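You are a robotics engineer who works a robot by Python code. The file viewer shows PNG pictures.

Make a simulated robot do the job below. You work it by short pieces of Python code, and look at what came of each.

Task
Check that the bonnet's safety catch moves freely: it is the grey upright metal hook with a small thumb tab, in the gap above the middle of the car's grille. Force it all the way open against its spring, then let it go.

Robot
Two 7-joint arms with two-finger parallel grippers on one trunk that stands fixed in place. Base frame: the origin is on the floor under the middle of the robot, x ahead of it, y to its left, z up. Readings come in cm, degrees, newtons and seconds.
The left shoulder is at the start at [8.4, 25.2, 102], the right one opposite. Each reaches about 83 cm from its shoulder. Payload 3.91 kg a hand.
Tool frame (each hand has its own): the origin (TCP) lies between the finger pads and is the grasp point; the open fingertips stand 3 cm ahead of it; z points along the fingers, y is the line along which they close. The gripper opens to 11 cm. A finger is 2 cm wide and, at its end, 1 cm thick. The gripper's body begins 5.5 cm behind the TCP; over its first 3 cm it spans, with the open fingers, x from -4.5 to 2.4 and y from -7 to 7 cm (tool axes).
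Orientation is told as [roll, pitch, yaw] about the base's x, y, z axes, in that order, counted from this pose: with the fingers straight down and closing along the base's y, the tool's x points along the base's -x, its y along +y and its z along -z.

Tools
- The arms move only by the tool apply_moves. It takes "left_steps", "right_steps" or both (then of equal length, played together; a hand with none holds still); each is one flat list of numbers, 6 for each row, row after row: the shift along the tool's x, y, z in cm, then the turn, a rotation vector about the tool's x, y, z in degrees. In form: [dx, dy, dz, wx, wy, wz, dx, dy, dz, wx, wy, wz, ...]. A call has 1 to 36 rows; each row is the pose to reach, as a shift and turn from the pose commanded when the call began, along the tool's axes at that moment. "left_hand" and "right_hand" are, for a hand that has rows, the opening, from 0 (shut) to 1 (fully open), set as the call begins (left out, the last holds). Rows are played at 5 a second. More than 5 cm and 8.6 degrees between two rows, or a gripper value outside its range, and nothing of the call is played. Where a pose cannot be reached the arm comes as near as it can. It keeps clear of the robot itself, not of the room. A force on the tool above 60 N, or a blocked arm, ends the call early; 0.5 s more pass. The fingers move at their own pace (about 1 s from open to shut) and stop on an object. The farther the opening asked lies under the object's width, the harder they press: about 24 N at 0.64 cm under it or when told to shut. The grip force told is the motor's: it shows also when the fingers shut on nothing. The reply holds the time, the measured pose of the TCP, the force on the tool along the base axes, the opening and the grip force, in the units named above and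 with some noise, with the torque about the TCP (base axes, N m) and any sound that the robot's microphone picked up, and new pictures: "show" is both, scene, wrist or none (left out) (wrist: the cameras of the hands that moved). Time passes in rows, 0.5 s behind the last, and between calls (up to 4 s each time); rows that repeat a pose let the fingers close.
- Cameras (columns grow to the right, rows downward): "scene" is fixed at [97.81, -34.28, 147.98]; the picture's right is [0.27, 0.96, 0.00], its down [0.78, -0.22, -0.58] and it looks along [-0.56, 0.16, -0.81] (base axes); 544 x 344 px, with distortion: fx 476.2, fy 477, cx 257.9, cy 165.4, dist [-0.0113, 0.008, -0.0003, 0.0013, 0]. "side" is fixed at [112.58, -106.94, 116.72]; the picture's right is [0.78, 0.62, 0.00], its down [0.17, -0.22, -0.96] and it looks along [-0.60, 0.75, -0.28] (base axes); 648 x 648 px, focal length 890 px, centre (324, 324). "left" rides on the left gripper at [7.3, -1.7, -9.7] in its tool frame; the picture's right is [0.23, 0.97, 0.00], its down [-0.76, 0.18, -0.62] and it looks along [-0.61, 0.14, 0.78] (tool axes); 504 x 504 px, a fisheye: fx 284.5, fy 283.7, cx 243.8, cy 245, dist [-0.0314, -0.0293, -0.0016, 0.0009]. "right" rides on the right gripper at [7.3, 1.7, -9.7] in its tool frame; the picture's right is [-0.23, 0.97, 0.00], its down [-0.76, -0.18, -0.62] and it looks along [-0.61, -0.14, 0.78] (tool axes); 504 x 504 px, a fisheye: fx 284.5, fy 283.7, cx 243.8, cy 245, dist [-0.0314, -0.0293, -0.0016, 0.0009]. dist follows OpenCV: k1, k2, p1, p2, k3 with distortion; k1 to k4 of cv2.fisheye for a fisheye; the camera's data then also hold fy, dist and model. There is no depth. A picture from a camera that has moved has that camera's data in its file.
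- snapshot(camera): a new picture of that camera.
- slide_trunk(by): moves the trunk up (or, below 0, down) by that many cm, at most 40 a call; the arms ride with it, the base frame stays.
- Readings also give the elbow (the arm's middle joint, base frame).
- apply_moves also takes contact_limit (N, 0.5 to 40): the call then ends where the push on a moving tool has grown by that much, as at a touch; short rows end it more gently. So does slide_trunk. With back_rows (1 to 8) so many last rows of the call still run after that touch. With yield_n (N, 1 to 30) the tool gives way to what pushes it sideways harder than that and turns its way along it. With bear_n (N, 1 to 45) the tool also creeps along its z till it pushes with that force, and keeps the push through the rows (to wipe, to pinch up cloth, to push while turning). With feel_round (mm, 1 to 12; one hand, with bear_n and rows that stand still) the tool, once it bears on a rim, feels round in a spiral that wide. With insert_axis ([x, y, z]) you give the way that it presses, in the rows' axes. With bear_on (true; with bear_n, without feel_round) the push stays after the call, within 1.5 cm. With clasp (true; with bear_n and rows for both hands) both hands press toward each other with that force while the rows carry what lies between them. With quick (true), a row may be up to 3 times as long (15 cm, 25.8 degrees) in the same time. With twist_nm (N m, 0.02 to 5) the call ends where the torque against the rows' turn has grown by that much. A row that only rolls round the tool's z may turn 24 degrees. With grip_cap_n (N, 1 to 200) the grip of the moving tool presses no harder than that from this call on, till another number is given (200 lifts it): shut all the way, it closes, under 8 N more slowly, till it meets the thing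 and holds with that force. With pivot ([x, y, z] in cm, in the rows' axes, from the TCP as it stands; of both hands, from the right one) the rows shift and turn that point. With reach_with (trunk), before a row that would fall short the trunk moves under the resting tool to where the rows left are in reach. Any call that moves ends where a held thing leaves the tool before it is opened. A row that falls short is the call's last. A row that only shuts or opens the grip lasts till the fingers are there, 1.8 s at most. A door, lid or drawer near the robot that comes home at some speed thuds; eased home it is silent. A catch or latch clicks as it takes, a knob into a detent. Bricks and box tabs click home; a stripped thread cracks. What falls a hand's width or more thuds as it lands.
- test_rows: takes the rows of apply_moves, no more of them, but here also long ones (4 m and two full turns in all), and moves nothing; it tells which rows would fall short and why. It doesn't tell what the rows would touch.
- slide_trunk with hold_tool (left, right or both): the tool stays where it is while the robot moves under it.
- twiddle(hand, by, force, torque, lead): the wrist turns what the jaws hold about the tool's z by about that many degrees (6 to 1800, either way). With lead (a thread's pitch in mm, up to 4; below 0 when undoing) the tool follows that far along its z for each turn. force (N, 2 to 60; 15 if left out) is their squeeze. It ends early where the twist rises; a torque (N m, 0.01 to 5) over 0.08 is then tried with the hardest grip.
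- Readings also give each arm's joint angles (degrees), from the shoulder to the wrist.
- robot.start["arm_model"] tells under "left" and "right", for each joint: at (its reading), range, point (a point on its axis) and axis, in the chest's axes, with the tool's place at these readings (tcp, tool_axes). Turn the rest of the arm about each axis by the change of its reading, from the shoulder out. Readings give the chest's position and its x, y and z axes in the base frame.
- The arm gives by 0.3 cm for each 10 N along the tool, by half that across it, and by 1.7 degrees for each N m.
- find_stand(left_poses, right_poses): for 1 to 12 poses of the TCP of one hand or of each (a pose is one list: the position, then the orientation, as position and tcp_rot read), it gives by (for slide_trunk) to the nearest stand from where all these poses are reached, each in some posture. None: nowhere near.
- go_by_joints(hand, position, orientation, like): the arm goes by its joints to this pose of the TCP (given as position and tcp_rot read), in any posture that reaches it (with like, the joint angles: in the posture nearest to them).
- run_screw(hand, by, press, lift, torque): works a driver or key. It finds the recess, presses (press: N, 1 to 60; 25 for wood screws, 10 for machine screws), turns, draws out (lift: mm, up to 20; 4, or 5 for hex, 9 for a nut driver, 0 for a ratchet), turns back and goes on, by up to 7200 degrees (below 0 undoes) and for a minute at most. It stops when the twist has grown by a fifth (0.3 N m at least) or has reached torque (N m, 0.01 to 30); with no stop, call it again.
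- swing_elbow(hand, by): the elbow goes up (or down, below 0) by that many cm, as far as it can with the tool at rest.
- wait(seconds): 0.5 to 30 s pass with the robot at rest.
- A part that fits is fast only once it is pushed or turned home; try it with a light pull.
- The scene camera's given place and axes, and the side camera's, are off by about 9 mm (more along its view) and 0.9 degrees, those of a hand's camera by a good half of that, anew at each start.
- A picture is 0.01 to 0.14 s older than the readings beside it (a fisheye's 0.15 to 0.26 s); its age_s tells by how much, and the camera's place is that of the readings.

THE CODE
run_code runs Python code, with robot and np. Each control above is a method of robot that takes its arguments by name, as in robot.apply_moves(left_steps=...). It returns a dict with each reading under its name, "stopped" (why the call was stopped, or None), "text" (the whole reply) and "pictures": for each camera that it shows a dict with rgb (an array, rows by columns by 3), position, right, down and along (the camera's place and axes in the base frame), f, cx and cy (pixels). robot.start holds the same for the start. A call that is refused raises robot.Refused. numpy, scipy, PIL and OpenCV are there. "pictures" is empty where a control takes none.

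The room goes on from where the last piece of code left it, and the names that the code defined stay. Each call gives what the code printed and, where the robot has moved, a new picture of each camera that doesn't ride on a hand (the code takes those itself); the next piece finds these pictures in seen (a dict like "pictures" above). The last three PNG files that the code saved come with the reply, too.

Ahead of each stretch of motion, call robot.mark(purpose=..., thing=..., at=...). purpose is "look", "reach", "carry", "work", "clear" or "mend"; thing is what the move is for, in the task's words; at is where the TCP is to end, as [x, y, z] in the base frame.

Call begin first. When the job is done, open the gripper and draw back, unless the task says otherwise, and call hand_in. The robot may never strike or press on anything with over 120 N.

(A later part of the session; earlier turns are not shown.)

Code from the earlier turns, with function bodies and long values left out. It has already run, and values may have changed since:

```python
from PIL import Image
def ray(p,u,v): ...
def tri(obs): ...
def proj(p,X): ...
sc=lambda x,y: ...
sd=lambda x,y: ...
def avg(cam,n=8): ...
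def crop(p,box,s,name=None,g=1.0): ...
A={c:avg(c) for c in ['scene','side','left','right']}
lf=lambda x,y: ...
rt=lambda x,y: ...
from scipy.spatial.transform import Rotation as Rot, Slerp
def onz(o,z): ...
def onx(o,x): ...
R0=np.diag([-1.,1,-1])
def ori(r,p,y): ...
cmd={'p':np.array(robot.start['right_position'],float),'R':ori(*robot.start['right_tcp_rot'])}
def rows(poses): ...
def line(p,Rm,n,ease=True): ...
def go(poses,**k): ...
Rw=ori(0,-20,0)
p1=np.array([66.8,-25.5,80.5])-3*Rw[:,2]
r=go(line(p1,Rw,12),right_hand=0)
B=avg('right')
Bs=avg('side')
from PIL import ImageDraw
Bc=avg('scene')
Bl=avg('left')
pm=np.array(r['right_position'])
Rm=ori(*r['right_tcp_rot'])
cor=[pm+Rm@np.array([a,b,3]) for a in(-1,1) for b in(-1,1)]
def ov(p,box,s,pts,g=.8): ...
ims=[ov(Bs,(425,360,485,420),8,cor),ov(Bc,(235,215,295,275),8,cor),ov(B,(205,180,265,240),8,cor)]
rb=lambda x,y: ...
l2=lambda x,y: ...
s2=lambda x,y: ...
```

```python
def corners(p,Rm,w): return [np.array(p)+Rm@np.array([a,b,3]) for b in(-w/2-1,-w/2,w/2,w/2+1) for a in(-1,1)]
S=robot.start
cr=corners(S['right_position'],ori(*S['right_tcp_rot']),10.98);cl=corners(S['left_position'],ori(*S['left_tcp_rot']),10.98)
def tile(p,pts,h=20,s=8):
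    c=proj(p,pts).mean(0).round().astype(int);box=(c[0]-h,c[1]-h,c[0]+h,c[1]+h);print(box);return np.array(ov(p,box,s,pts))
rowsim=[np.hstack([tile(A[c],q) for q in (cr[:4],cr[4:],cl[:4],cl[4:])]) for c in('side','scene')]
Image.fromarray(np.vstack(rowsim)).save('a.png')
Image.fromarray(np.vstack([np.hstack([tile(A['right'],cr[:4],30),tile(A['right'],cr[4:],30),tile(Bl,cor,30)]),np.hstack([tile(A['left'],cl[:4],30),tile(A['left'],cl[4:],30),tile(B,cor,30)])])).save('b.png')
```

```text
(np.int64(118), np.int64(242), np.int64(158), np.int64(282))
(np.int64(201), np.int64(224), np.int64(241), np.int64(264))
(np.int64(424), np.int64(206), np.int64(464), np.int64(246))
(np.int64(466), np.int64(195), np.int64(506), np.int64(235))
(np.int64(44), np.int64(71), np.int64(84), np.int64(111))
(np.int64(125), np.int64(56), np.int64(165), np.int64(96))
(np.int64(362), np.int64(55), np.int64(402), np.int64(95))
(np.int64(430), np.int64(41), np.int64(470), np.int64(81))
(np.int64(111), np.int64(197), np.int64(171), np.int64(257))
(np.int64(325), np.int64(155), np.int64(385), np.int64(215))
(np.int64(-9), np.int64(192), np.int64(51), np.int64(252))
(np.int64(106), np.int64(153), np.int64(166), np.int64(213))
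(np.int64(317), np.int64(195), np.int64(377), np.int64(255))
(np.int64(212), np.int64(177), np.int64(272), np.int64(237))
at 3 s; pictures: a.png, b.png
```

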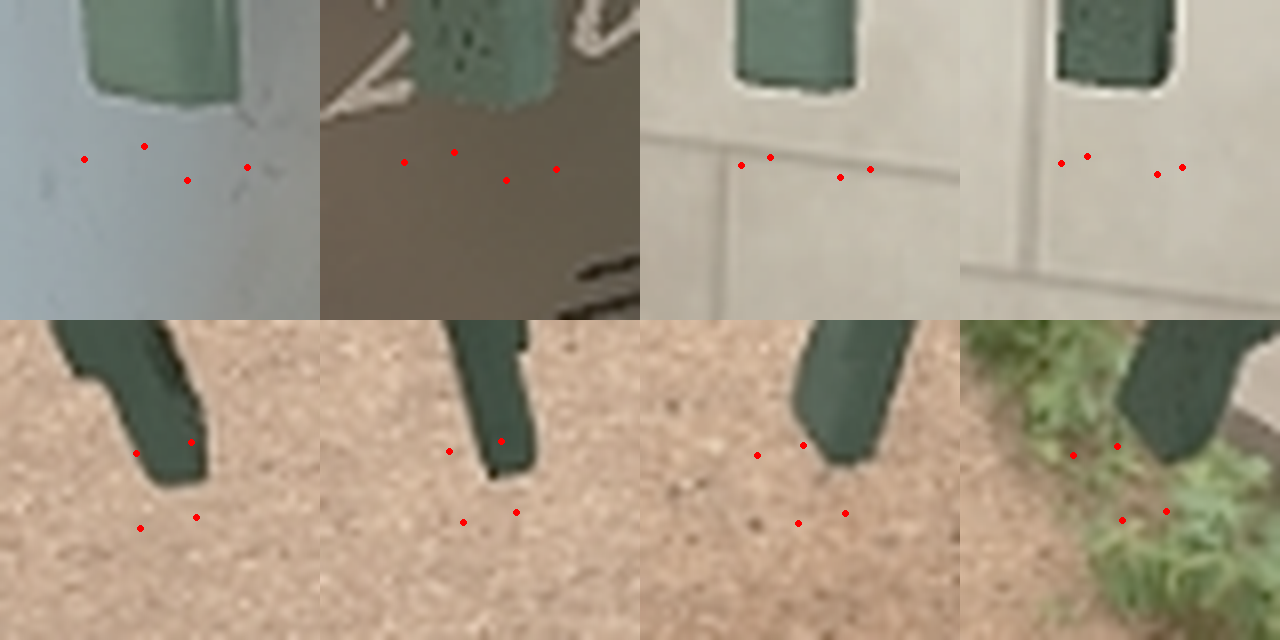

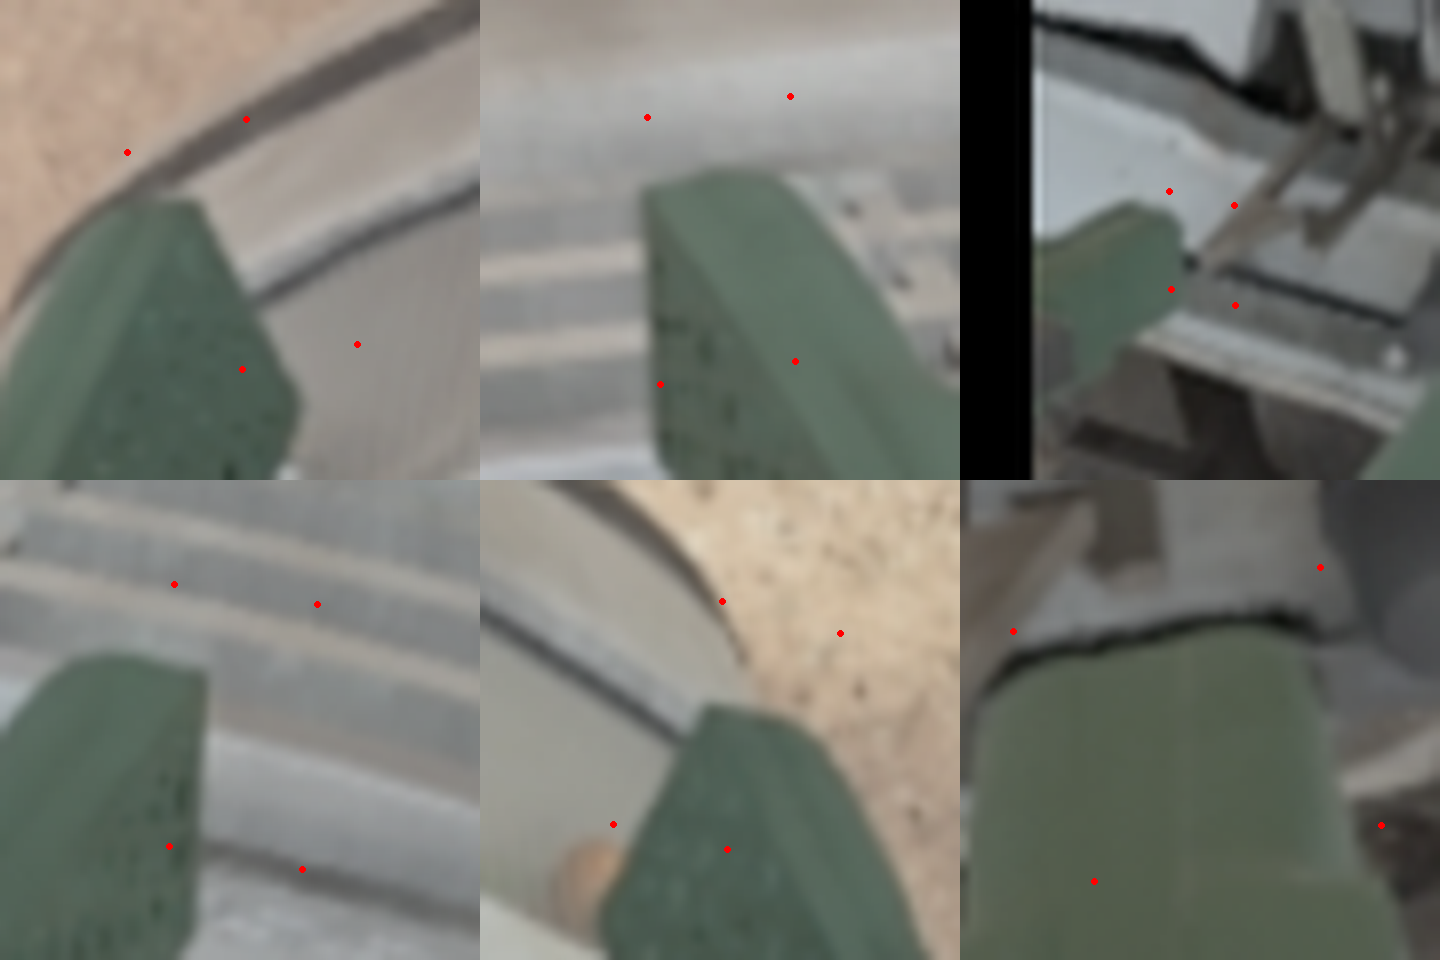

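```python
from scipy.optimize import least_squares
pr,Rr=np.array(S['right_position']),ori(*S['right_tcp_rot']);pl,Rl=np.array(S['left_position']),ori(*S['left_tcp_rot'])
def T(box,ox,oy,x,y): return (box[0]+(x-ox)/8-.5,box[1]+(y-oy)/8-.5)
w=5.49
F=[('side',A['side'],pr,Rr,-1,-w,T((118,242),0,0,240,97)),('side',A['side'],pr,Rr,1,w,T((201,224),320,0,410,90)),('side',A['side'],pr,Rr,-1,w,T((201,224),320,0,506,107)),
('side',A['side'],pl,Rl,-1,-w,T((424,206),640,0,856,88)),('side',A['side'],pl,Rl,1,w,T((466,195),960,0,1057,77)),('side',A['side'],pl,Rl,-1,w,T((466,195),960,0,1150,88)),('side',Bs,pm,Rm,-1,0,T((425,360),0,0,297,262)),
('scene',A['scene'],pr,Rr,-1,-w,T((44,71),0,320,208,480)),('scene',A['scene'],pr,Rr,-1,w,T((125,56),320,320,490,478)),('scene',A['scene'],pl,Rl,-1,-w,T((362,55),640,320,873,458)),('scene',A['scene'],pl,Rl,-1,w,T((430,41),960,320,1158,463)),('scene',A['scene'],pl,Rl,1,w,T((430,41),960,320,1117,402)),('scene',Bc,pm,Rm,-1,0,T((235,215),480,0,722,280)),
('right',A['right'],pr,Rr,1,-w,T((111,197),0,0,198,203)),('right',A['right'],pr,Rr,-1,-w,T((111,197),0,0,302,405)),('right',A['right'],pr,Rr,1,w,T((325,155),480,0,643,188)),('right',A['right'],pr,Rr,-1,w,T((325,155),480,0,655,450)),('right',B,pm,Rm,1,0,T((212,177),960,480,1165,640)),
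('left',A['left'],pl,Rl,1,-w,T((106,153),0,480,208,672)),('left',A['left'],pl,Rl,-1,-w,T((106,153),0,480,195,925)),('left',A['left'],pl,Rl,1,w,T((317,195),480,480,708,705)),('left',A['left'],pl,Rl,-1,w,T((317,195),480,480,600,915))]
c2=lambda x,y:(A['scene'],228+(x+.5)/14-.5,262+(y+.5)/14-.5)
O={'top':[('right',rb(388,480)),('left',l2(175,622)),('right',rt(532,470)),('side',s2(550,140)),('scene',c2(335,322))],
'tab':[('right',rb(362,78)),('left',l2(365,178)),('right',rt(490,157)),('side',s2(245,540)),('scene',c2(322,200))],
'nose':[('right',rb(492,355)),('left',l2(335,548)),('side',s2(645,290)),('scene',c2(468,345))],
'post':[('right',rb(518,394)),('left',l2(365,603)),('side',s2(735,285)),('scene',c2(525,410))],
'rivet':[('scene',sc(462,507)),('side',sd(672,364)),('left',lf(407,690)),('right',rt(580,490))],
'buffer':[('scene',sc(546,385)),('side',sd(640,232)),('right',rb(730,418))],
'gapF':[('scene',sc(185,225)),('side',sd(100,437)),('left',lf(272,212)),('right',rt(362,110)),('right',rb(213,42))],
'gapR':[('scene',sc(155,400)),('left',lf(240,380)),('right',rt(287,292)),('right',rb(203,262))],
'root':[('right',rb(430,218)),('left',l2(410,385)),('right',rt(500,268))]}
cams=['scene','side','left','right']
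def adj(p,d):
    M=np.stack([p['right'],p['down'],p['along']],1);M2=M@Rot.from_rotvec(d[3:],degrees=True).as_matrix()
    q=dict(p);q.update(position=np.array(p['position'])+M@d[:3],right=M2[:,0],down=M2[:,1],along=M2[:,2]);return q
def res(x):
    D=dict(zip(cams,x[:24].reshape(4,6)));Lf,hw=x[24:26];X=x[26:].reshape(-1,3);o=[]
    for c in cams:
        s=.55 if c in('scene','side') else .3;o+=list(D[c]/s)
    o+=[(Lf-2.8)/.5,(hw-1)/.15]
    for c,p,pp,RR,a,b,uv in F:o+=list((proj(adj(p,D[c]),pp+RR@np.array([a*hw,b,Lf]))[0]-uv)/1.0)
    for Xi,ob in zip(X,O.values()):
        for c,(p,u,v) in ob:o+=list((proj(adj(p,D[c]),Xi)[0]-(u,v))/.7)
    return np.array(o)
x0=np.r_[np.zeros(24),2.8,1,np.ravel([tri([o for c,o in ob])[0] for ob in O.values()])]
so=least_squares(res,x0);x=so.x;sig=np.sqrt(np.diag(np.linalg.inv(so.jac.T@so.jac)))
D=dict(zip(cams,x[:24].reshape(4,6)));print(x[:24].reshape(4,6).round(2),x[24:26],sig[24:26],np.sqrt(np.mean(so.fun**2)),np.abs(so.fun).max())
for n,Xi,s in zip(O,x[26:].reshape(-1,3),sig[26:].reshape(-1,3)):print(n,Xi.round(2),s.round(2))
```

```text
[[-0.17  0.17  0.1  -0.15 -0.28  0.26]
 [ 0.17 -0.25 -0.58 -0.44 -0.09  0.42]
 [ 0.32 -0.19  0.36  0.18  0.33 -0.39]
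 [ 0.06 -0.   -0.09  0.19  0.44 -0.17]] [2.34765306 0.93397501] [0.1600964  0.01892739] 0.7097991405685761 3.539494283591182
top [ 70.51 -28.29  76.54] [0.09 0.05 0.16]
tab [ 67.04 -27.65  71.27] [0.09 0.06 0.17]
nose [ 70.53 -26.65  74.45] [0.09 0.06 0.16]
post [ 71.35 -26.4   74.58] [0.09 0.06 0.16]
rivet [ 75.42 -25.79  73.01] [0.1  0.09 0.17]
buffer [ 73.5  -23.26  74.04] [0.09 0.06 0.16]
gapF [ 66.1  -29.94  70.28] [0.09 0.06 0.18]
gapR [ 70.29 -31.74  70.53] [0.11 0.08 0.2 ]
root [ 70.03 -27.41  71.39] [0.18 0.08 0.26]
at 3 s; pictures: none, as the robot has not moved
```

```python
def J(c,o): return (adj(o[0],D[c]),o[1],o[2])
for xx in (68,69,69.5,70,70.3):
    print(xx,'side shiny',onx(J('side',s2(480,677)),xx),'side boss',onx(J('side',s2(450,730)),xx),'left shiny',onx(J('left',l2(468,318)),xx),'right boss',onx(J('right',rt(440,240)),xx),'scene',onx(J('scene',c2(455,295)),xx))
print('stem base side',onx(J('side',s2(530,730)),70.7),'stem top',onx(J('side',s2(560,150)),70.7))
b2=lambda x,y:(B,170+(x+.5)/9-.5,95+(y+.5)/9-.5)
for n,q in [('stemL low',(312,520)),('stemR low',(385,545)),('throat',(388,795)),('nose',(520,765)),('topL',(303,990)),('topR',(350,985))]: print(n,onx(J('right',b2(*q)),70.3))
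for n,q in [('postL low',(515,520)),('postR low',(590,500)),('post nose',(437,760)),('topL',(535,840)),('topR',(603,830))]: print(n,onx(J('right',b2(*q)),71.15))
A2={c:avg(c,24) for c in ['side','left','scene']}
crop(A2['side'],(445,470,495,510),20,'a.png',.55)
crop(A2['left'],(22,188,58,224),26,'b.png',.55)
crop(A2['scene'],(243,274,275,306),28,'c.png',.6)
```

```text
68 side shiny [ 68.   -24.71  68.92] side boss [ 68.   -25.26  68.59] left shiny [ 68.   -25.01  72.67] right boss [ 68.   -29.04  72.39] scene [ 68.   -26.23  69.63]
69 side shiny [ 69.   -26.55  69.99] side boss [ 69.   -27.08  69.67] left shiny [ 69.   -26.14  71.32] right boss [ 69.   -28.69  71.27] scene [ 69.   -26.5   72.25]
69.5 side shiny [ 69.5  -27.46  70.53] side boss [ 69.5  -27.99  70.2 ] left shiny [ 69.5  -26.71  70.64] right boss [ 69.5  -28.51  70.71] scene [ 69.5  -26.64  73.56]
70 side shiny [ 70.   -28.38  71.07] side boss [ 70.   -28.9   70.74] left shiny [ 70.   -27.28  69.97] right boss [ 70.   -28.34  70.15] scene [ 70.   -26.78  74.87]
70.3 side shiny [ 70.3  -28.93  71.39] side boss [ 70.3  -29.45  71.07] left shiny [ 70.3  -27.62  69.56] right boss [ 70.3  -28.24  69.81] scene [ 70.3  -26.86  75.66]
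stem base side [ 70.7  -28.68  70.88] stem top [ 70.7  -28.6   76.61]
stemL low [ 70.3  -28.52  70.48]
stemR low [ 70.3  -27.79  71.15]
throat [ 70.3  -27.78  74.54]
nose [ 70.3  -26.63  74.54]
topL [ 70.3  -28.52  76.54]
topR [ 70.3  -28.12  76.59]
postL low [ 71.15 -26.71  70.16]
postR low [ 71.15 -25.95  70.11]
post nose [ 71.15 -27.57  73.35]
topL [ 71.15 -26.72  74.61]
topR [ 71.15 -26.12  74.67]
at 3 s; pictures: a.png, b.png, c.png
```

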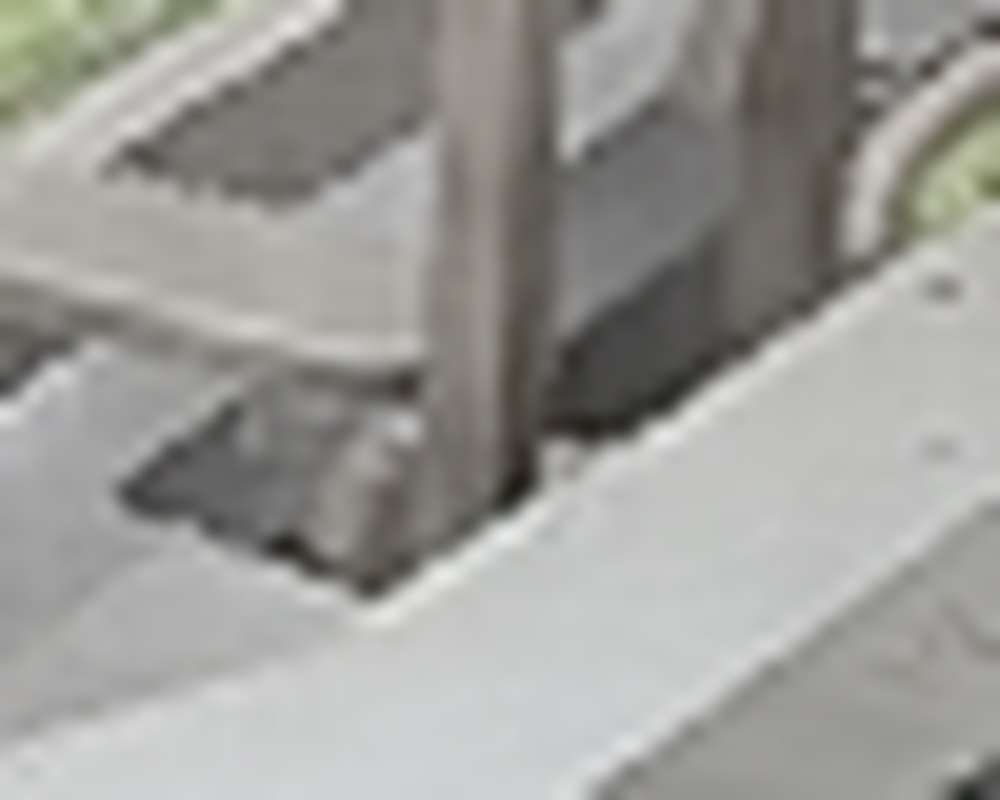

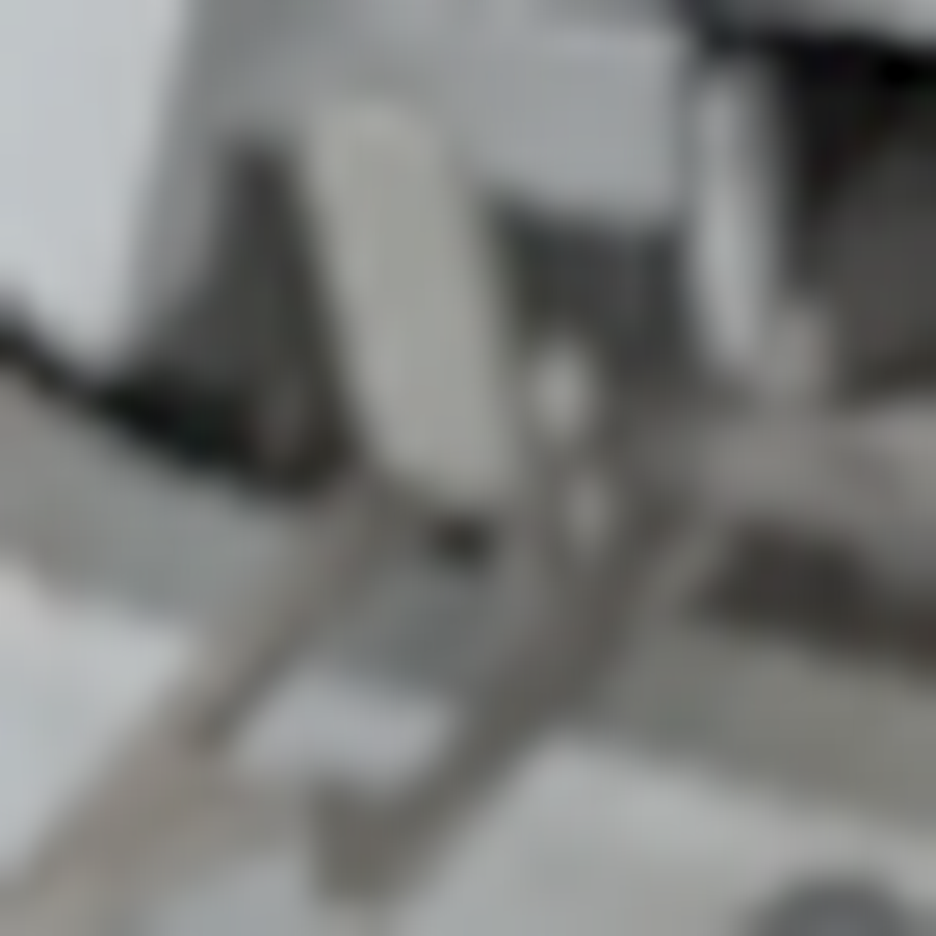

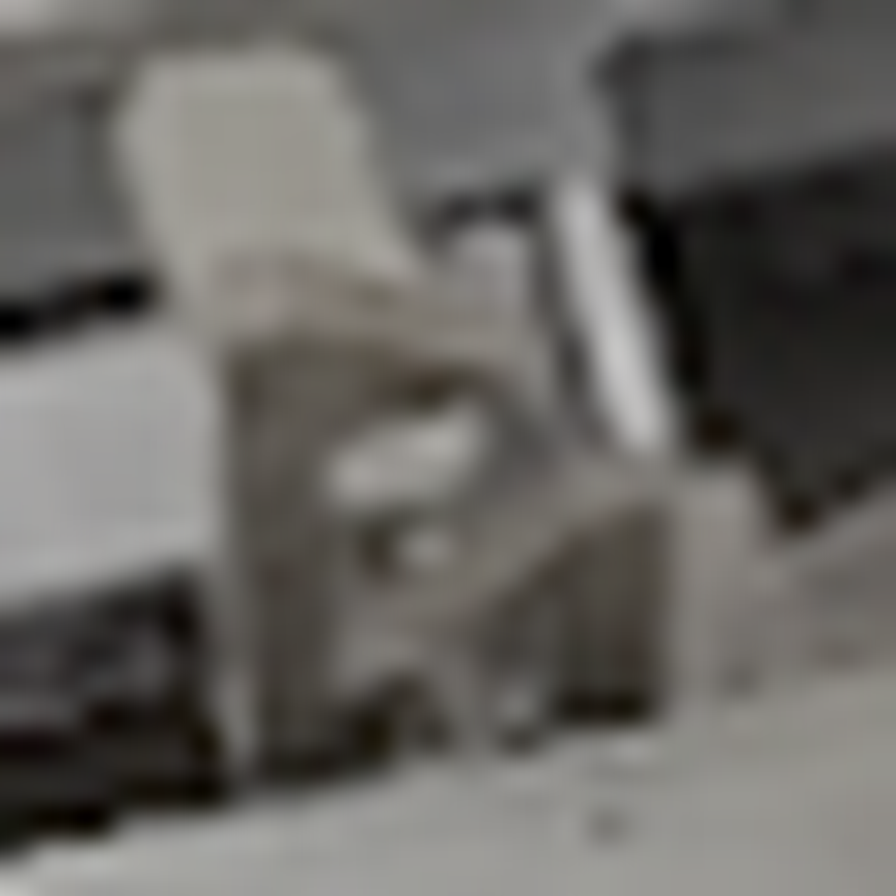

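```python
tcp=lambda t: np.array(t,float)-2.35*Rw[:,2]
arc=[(70.5,-25.5,75.15),(70.5,-27,75.15),(70.5,-28.3,75.1),(70.5,-29.5,74.75),(70.5,-30.6,74.2),(70.5,-31.7,73.2)]
print(robot.test_rows(right_steps=rows([(tcp(t),Rw) for t in arc]))['text'])
p2=tcp(arc[0])
robot.mark(purpose='reach',thing="bonnet's safety catch",at=[float(v) for v in p2])
r=go(line(p2,Rw,7),contact_limit=5)
def look():
    global B2,S2,L2
    B2=avg('right',4);S2=avg('side',4);L2=avg('left',4)
    crop(B2,(140,80,320,260),5,'a.png',.7);crop(S2,(410,400,540,520),8,'b.png',.8)
look();H=[(r,B2,S2,L2)]
```

```text
every row is in reach
t: 6.3
right_position: [69.93, -25.55, 77.38]
right_tcp_rot: [0.2, -19.9, -0.2]
right_ft_force: [-0.7, 0.0, -0.6]
right_ft_torque: [0.03, 0.0, -0.04]
right_width: 0.0
right_gripper_force: 18.3
right_joint angles: [-52.6, 146.8, 72.6, 71.4, 83.9, -60.3, 42.3]
right_elbow: [38.02, -40.94, 102.38]
right joints allow a turn about the tool's z of: [130.0, -210.0]
trunk travel left (down, up): [-28.0, 23.5]
chest position: [6.81, -0.07, 103.02]
chest axes: [[0.8222, 0.0, -0.5692], [0.0, 1.0, 0.0], [0.5692, 0.0, 0.8222]]
at 6 s; pictures: scene, side, a.png, b.png
```

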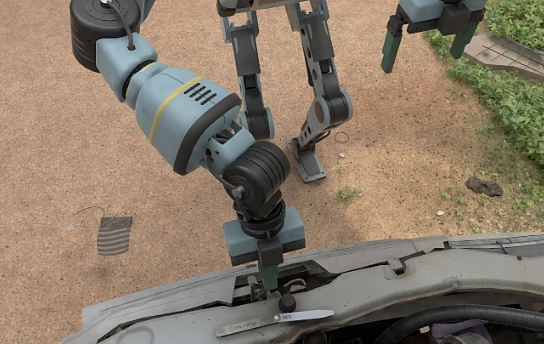

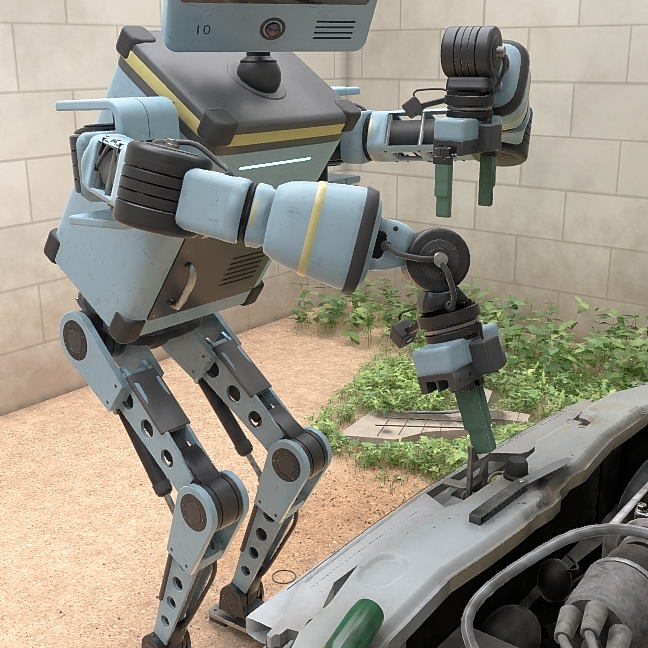

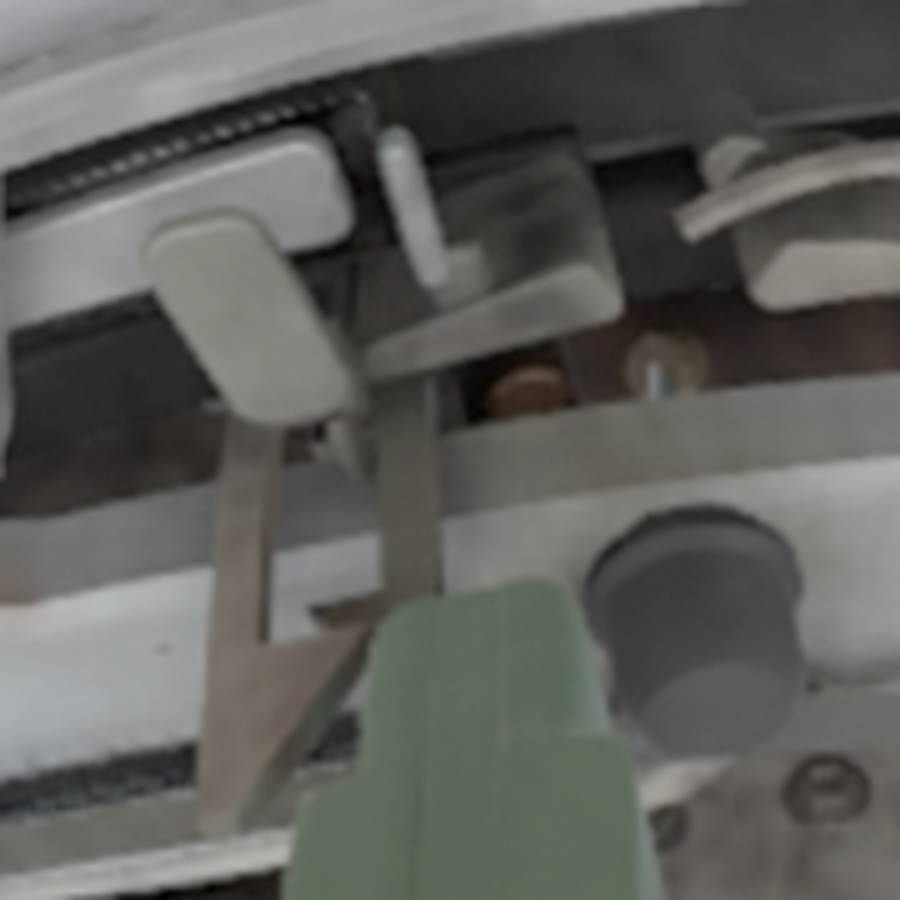

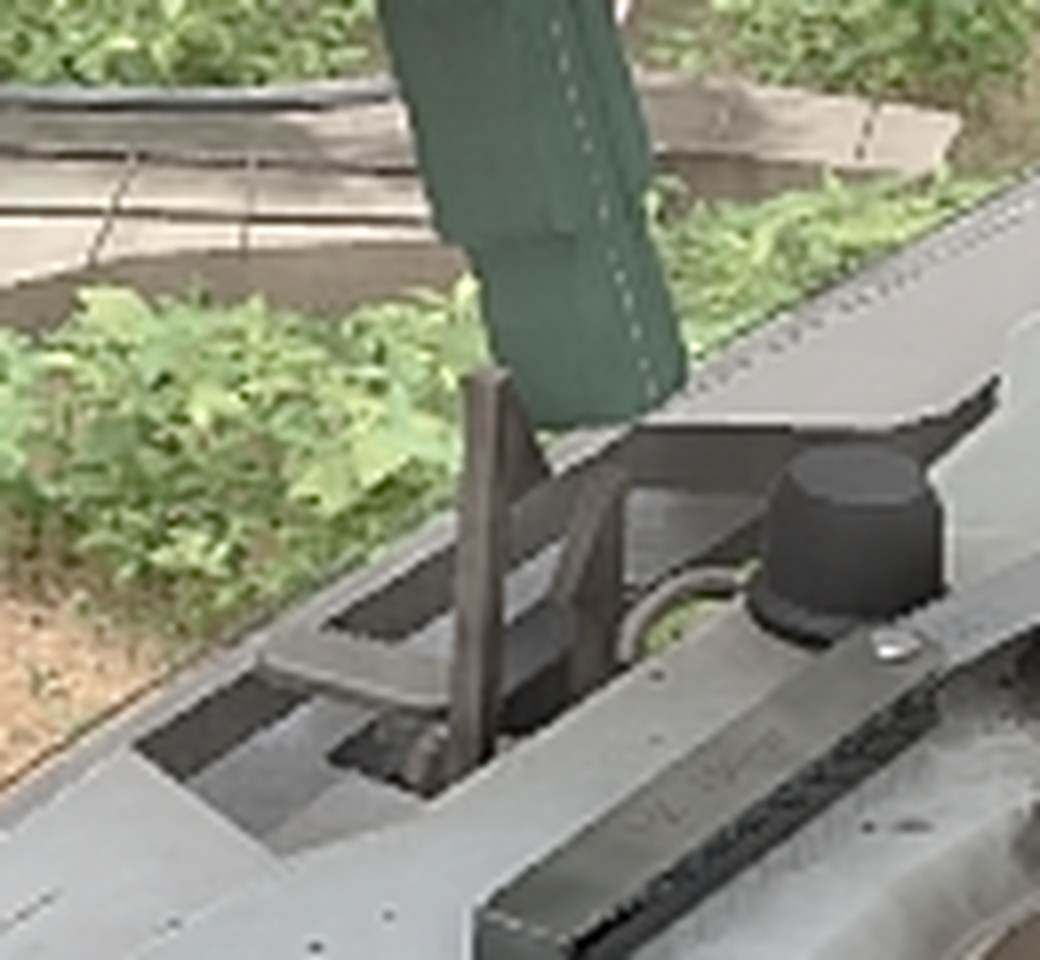

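```python
path=[(70.45,-26.1,75.05),(70.4,-26.7,75.0),(70.4,-27.3,75.0),(70.4,-27.9,75.0)]
robot.mark(purpose='work',thing="bonnet's safety catch",at=[float(v) for v in tcp(path[-1])])
r=go([(tcp(t),Rw) for t in path],contact_limit=18)
look();H.append((r,B2,S2,L2))
```

```text
t: 7.6
right_position: [69.78, -27.87, 77.46]
right_tcp_rot: [0.3, -20.0, -0.2]
right_ft_force: [0.3, 2.2, 0.5]
right_ft_torque: [0.04, -0.02, 0.02]
right_width: 0.0
right_gripper_force: 18.6
right_joint angles: [-52.4, 144.0, 72.2, 72.0, 84.6, -59.5, 39.9]
right_elbow: [36.94, -42.8, 102.52]
right joints allow a turn about the tool's z of: [130.0, -210.0]
trunk travel left (down, up): [-28.0, 23.5]
chest position: [6.78, -0.06, 103.02]
chest axes: [[0.8224, 0.0, -0.569], [-0.0001, 1.0, -0.0001], [0.569, 0.0001, 0.8224]]
at 8 s; pictures: scene, side, a.png, b.png
```

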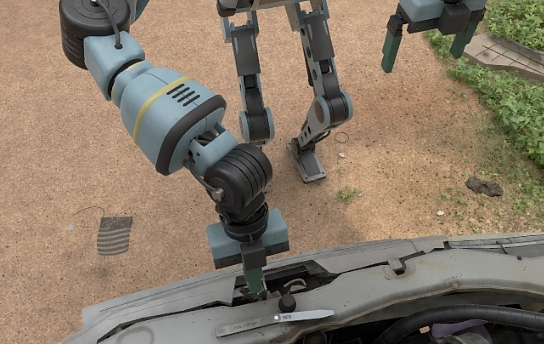

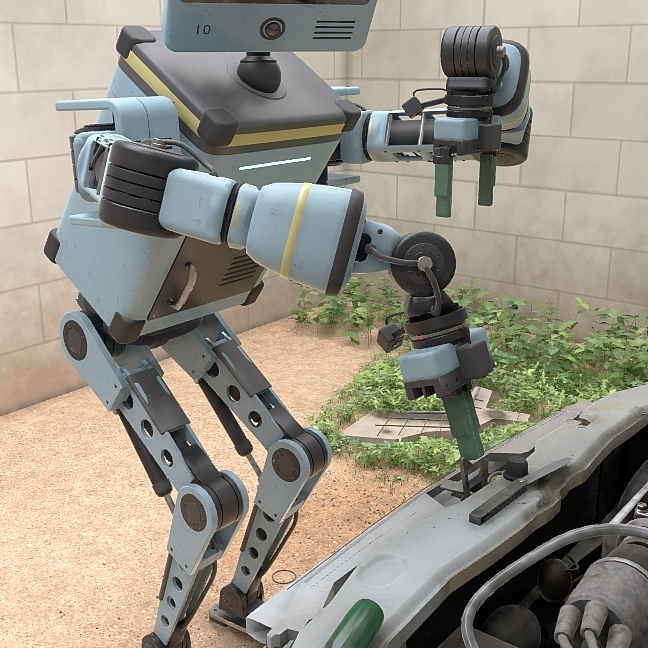

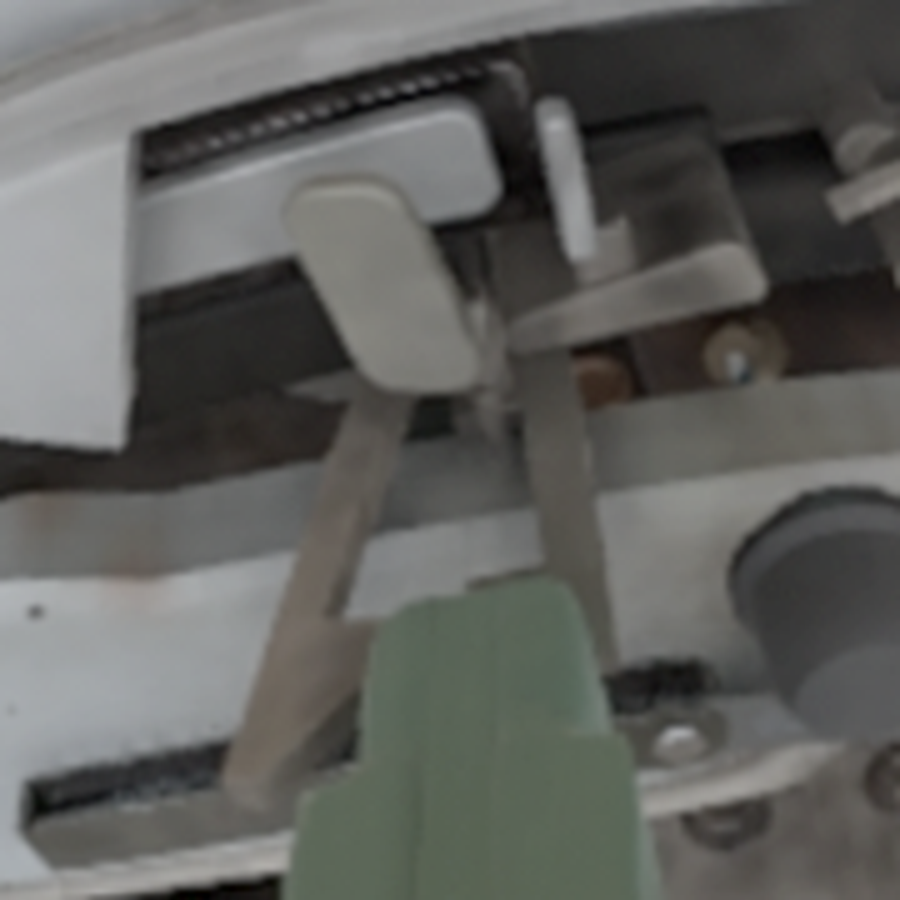

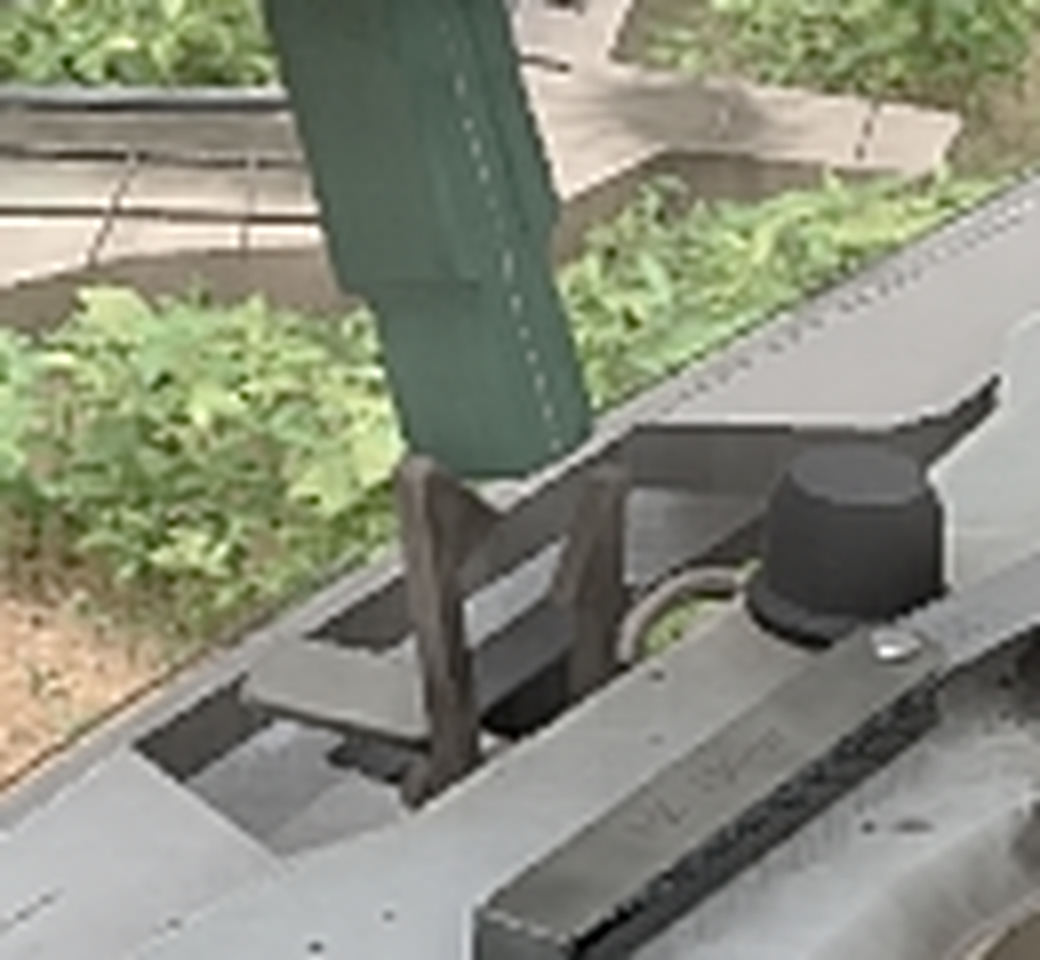

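```python
def hp(p,x,y,xx=70.3): return onx(J('right',(p,140+(x+.5)/5-.5,80+(y+.5)/5-.5)),xx)[1:]
def sp(p,x,y,xx=70.5): return onx(J('side',(p,410+(x+.5)/8-.5,400+(y+.5)/8-.5)),xx)[1:]
a0=np.array([hp(H[0][1],198,812),hp(H[0][1],258,643),hp(H[0][1],196,214,67.04),hp(H[0][1],297,422,70.03),sp(H[0][2],487,374),sp(H[0][2],260,657,67.2)])
a1=np.array([hp(H[1][1],222,778),hp(H[1][1],325,618),hp(H[1][1],343,180,67.04),hp(H[1][1],428,392,70.03),sp(H[1][2],418,462),sp(H[1][2],243,690,67.2)])
def fit(a0,a1):
    c0,c1=a0.mean(0),a1.mean(0);u,v=a0-c0,a1-c1
    th=np.arctan2((u[:,0]*v[:,1]-u[:,1]*v[:,0]).sum(),(u*v).sum());M=np.array([[np.cos(th),-np.sin(th)],[np.sin(th),np.cos(th)]])
    return np.degrees(th),np.linalg.solve(np.eye(2)-M,c1-M@c0),np.abs(v-u@M.T).max()
print(np.hstack([a0,a1]),fit(a0,a1),fit(a0[:4],a1[:4]))
```

```text
[[-28.48  76.38 -30.73  75.86]
 [-27.91  74.38 -29.63  74.05]
 [-27.62  70.99 -28.44  70.82]
 [-27.46  71.3  -28.3   71.09]
 [-28.4   76.57 -30.21  75.95]
 [-28.51  71.38 -28.94  71.05]] (np.float64(15.035861771296508), array([-27.34260044,  68.34880298]), np.float64(0.31639645116476883)) (np.float64(15.497718402093563), array([-27.441348  ,  67.93692213]), np.float64(0.08273835365836124))
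at 8 s; pictures: none, as the robot has not moved
```

```python
def tip(a,rr=6.9): return (70.4,-27.5-rr*np.sin(np.radians(a))+.95,68.2+rr*np.cos(np.radians(a)))
angs=np.arange(14,45,3.)
robot.mark(purpose='work',thing="bonnet's safety catch",at=[float(v) for v in tcp(tip(angs[-1]))])
r=go([(tcp(tip(a)),Rw) for a in angs],contact_limit=8)
look();H.append((r,B2,S2,L2))
```

```text
t: 9.2
right_position: [69.69, -28.59, 77.16]
right_tcp_rot: [1.0, -19.9, -0.4]
right_ft_force: [-1.8, 3.1, 2.3]
right_ft_torque: [0.12, 0.0, 0.02]
right_width: 0.0
right_gripper_force: 18.9
right_joint angles: [-52.6, 143.0, 72.2, 71.8, 85.5, -58.5, 38.3]
right_elbow: [36.83, -42.92, 102.45]
right joints allow a turn about the tool's z of: [130.0, -210.0]
trunk travel left (down, up): [-27.9, 23.5]
chest position: [6.76, -0.03, 103.02]
chest axes: [[0.8225, -0.0003, -0.5688], [0.0, 1.0, -0.0004], [0.5688, 0.0003, 0.8225]]
heard: thud
stopped in row 5 (right hand): the force on the tool changed by as much as was asked; the commanded pose now lies on the row's line, as far along as the tool got
at 9 s; pictures: scene, side, a.png, b.png
```

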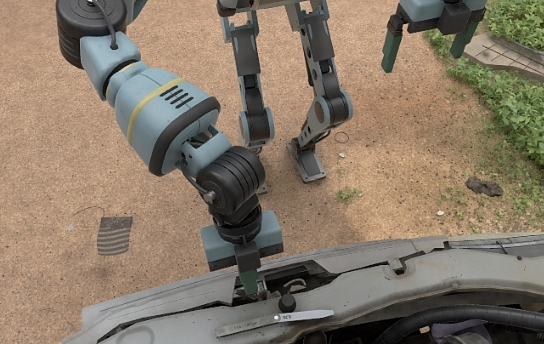

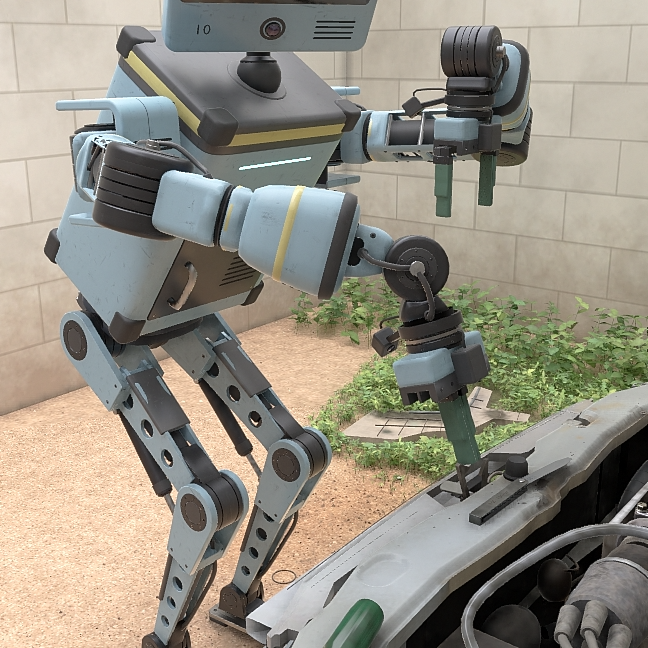

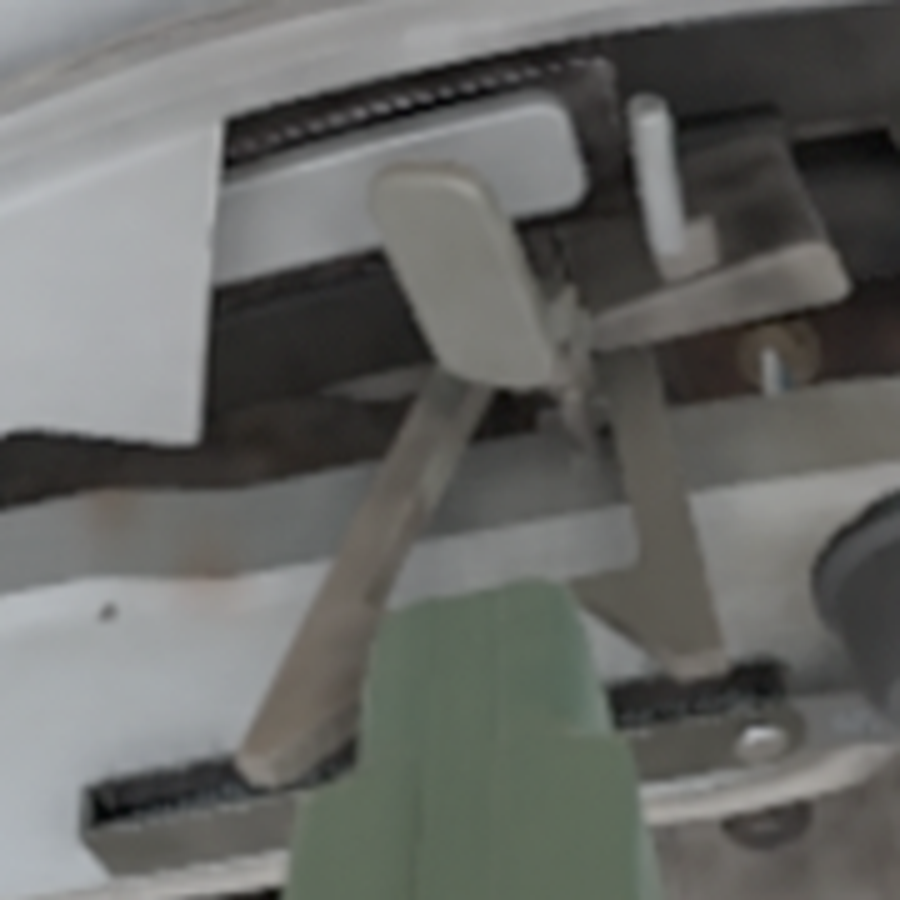

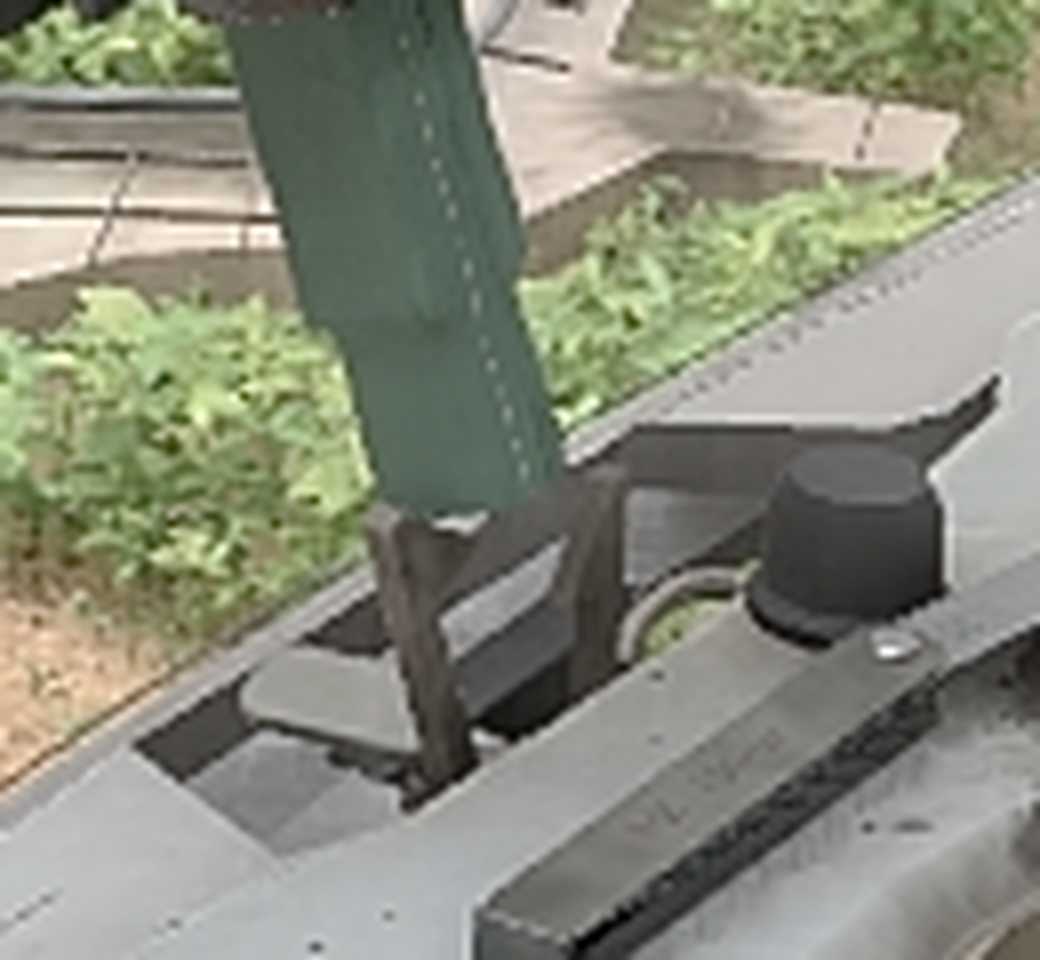

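```python
a2=np.array([hp(H[2][1],238,757),hp(H[2][1],428,168,67.04),sp(H[2][2],385,515)])
print(a2,fit(a0[[0,2,4]],a2))
cmd['R']=Rw
d=np.array([0,-np.cos(np.radians(30)),-np.sin(np.radians(30))])
ps=[cmd['p']+d*s for s in (.1,.2,.3,.4,.5,.6)]
robot.mark(purpose='work',thing="bonnet's safety catch",at=[float(v) for v in ps[-1]])
r=go([(p,Rw) for p in ps],contact_limit=18)
look();H.append((r,B2,S2,L2))
```

```text
[[-31.24  75.37]
 [-28.15  70.7 ]
 [-31.04  75.49]] (np.float64(23.738131624252556), array([-27.26763212,  69.54744054]), np.float64(0.11207732790049896))
t: 10.5
right_position: [69.72, -28.74, 77.04]
right_tcp_rot: [1.0, -20.2, 0.0]
right_ft_force: [0.2, 9.9, 3.3]
right_ft_torque: [0.31, 0.03, 0.08]
right_width: 0.0
right_gripper_force: 18.9
right_joint angles: [-52.6, 142.7, 72.0, 72.1, 85.2, -58.0, 38.1]
right_elbow: [36.68, -43.02, 102.4]
right joints allow a turn about the tool's z of: [130.0, -210.0]
trunk travel left (down, up): [-27.9, 23.5]
chest position: [6.71, 0.11, 103.06]
chest axes: [[0.8225, -0.0005, -0.5688], [0.0, 1.0, -0.001], [0.5688, 0.0008, 0.8225]]
at 11 s; pictures: scene, side, a.png, b.png
```

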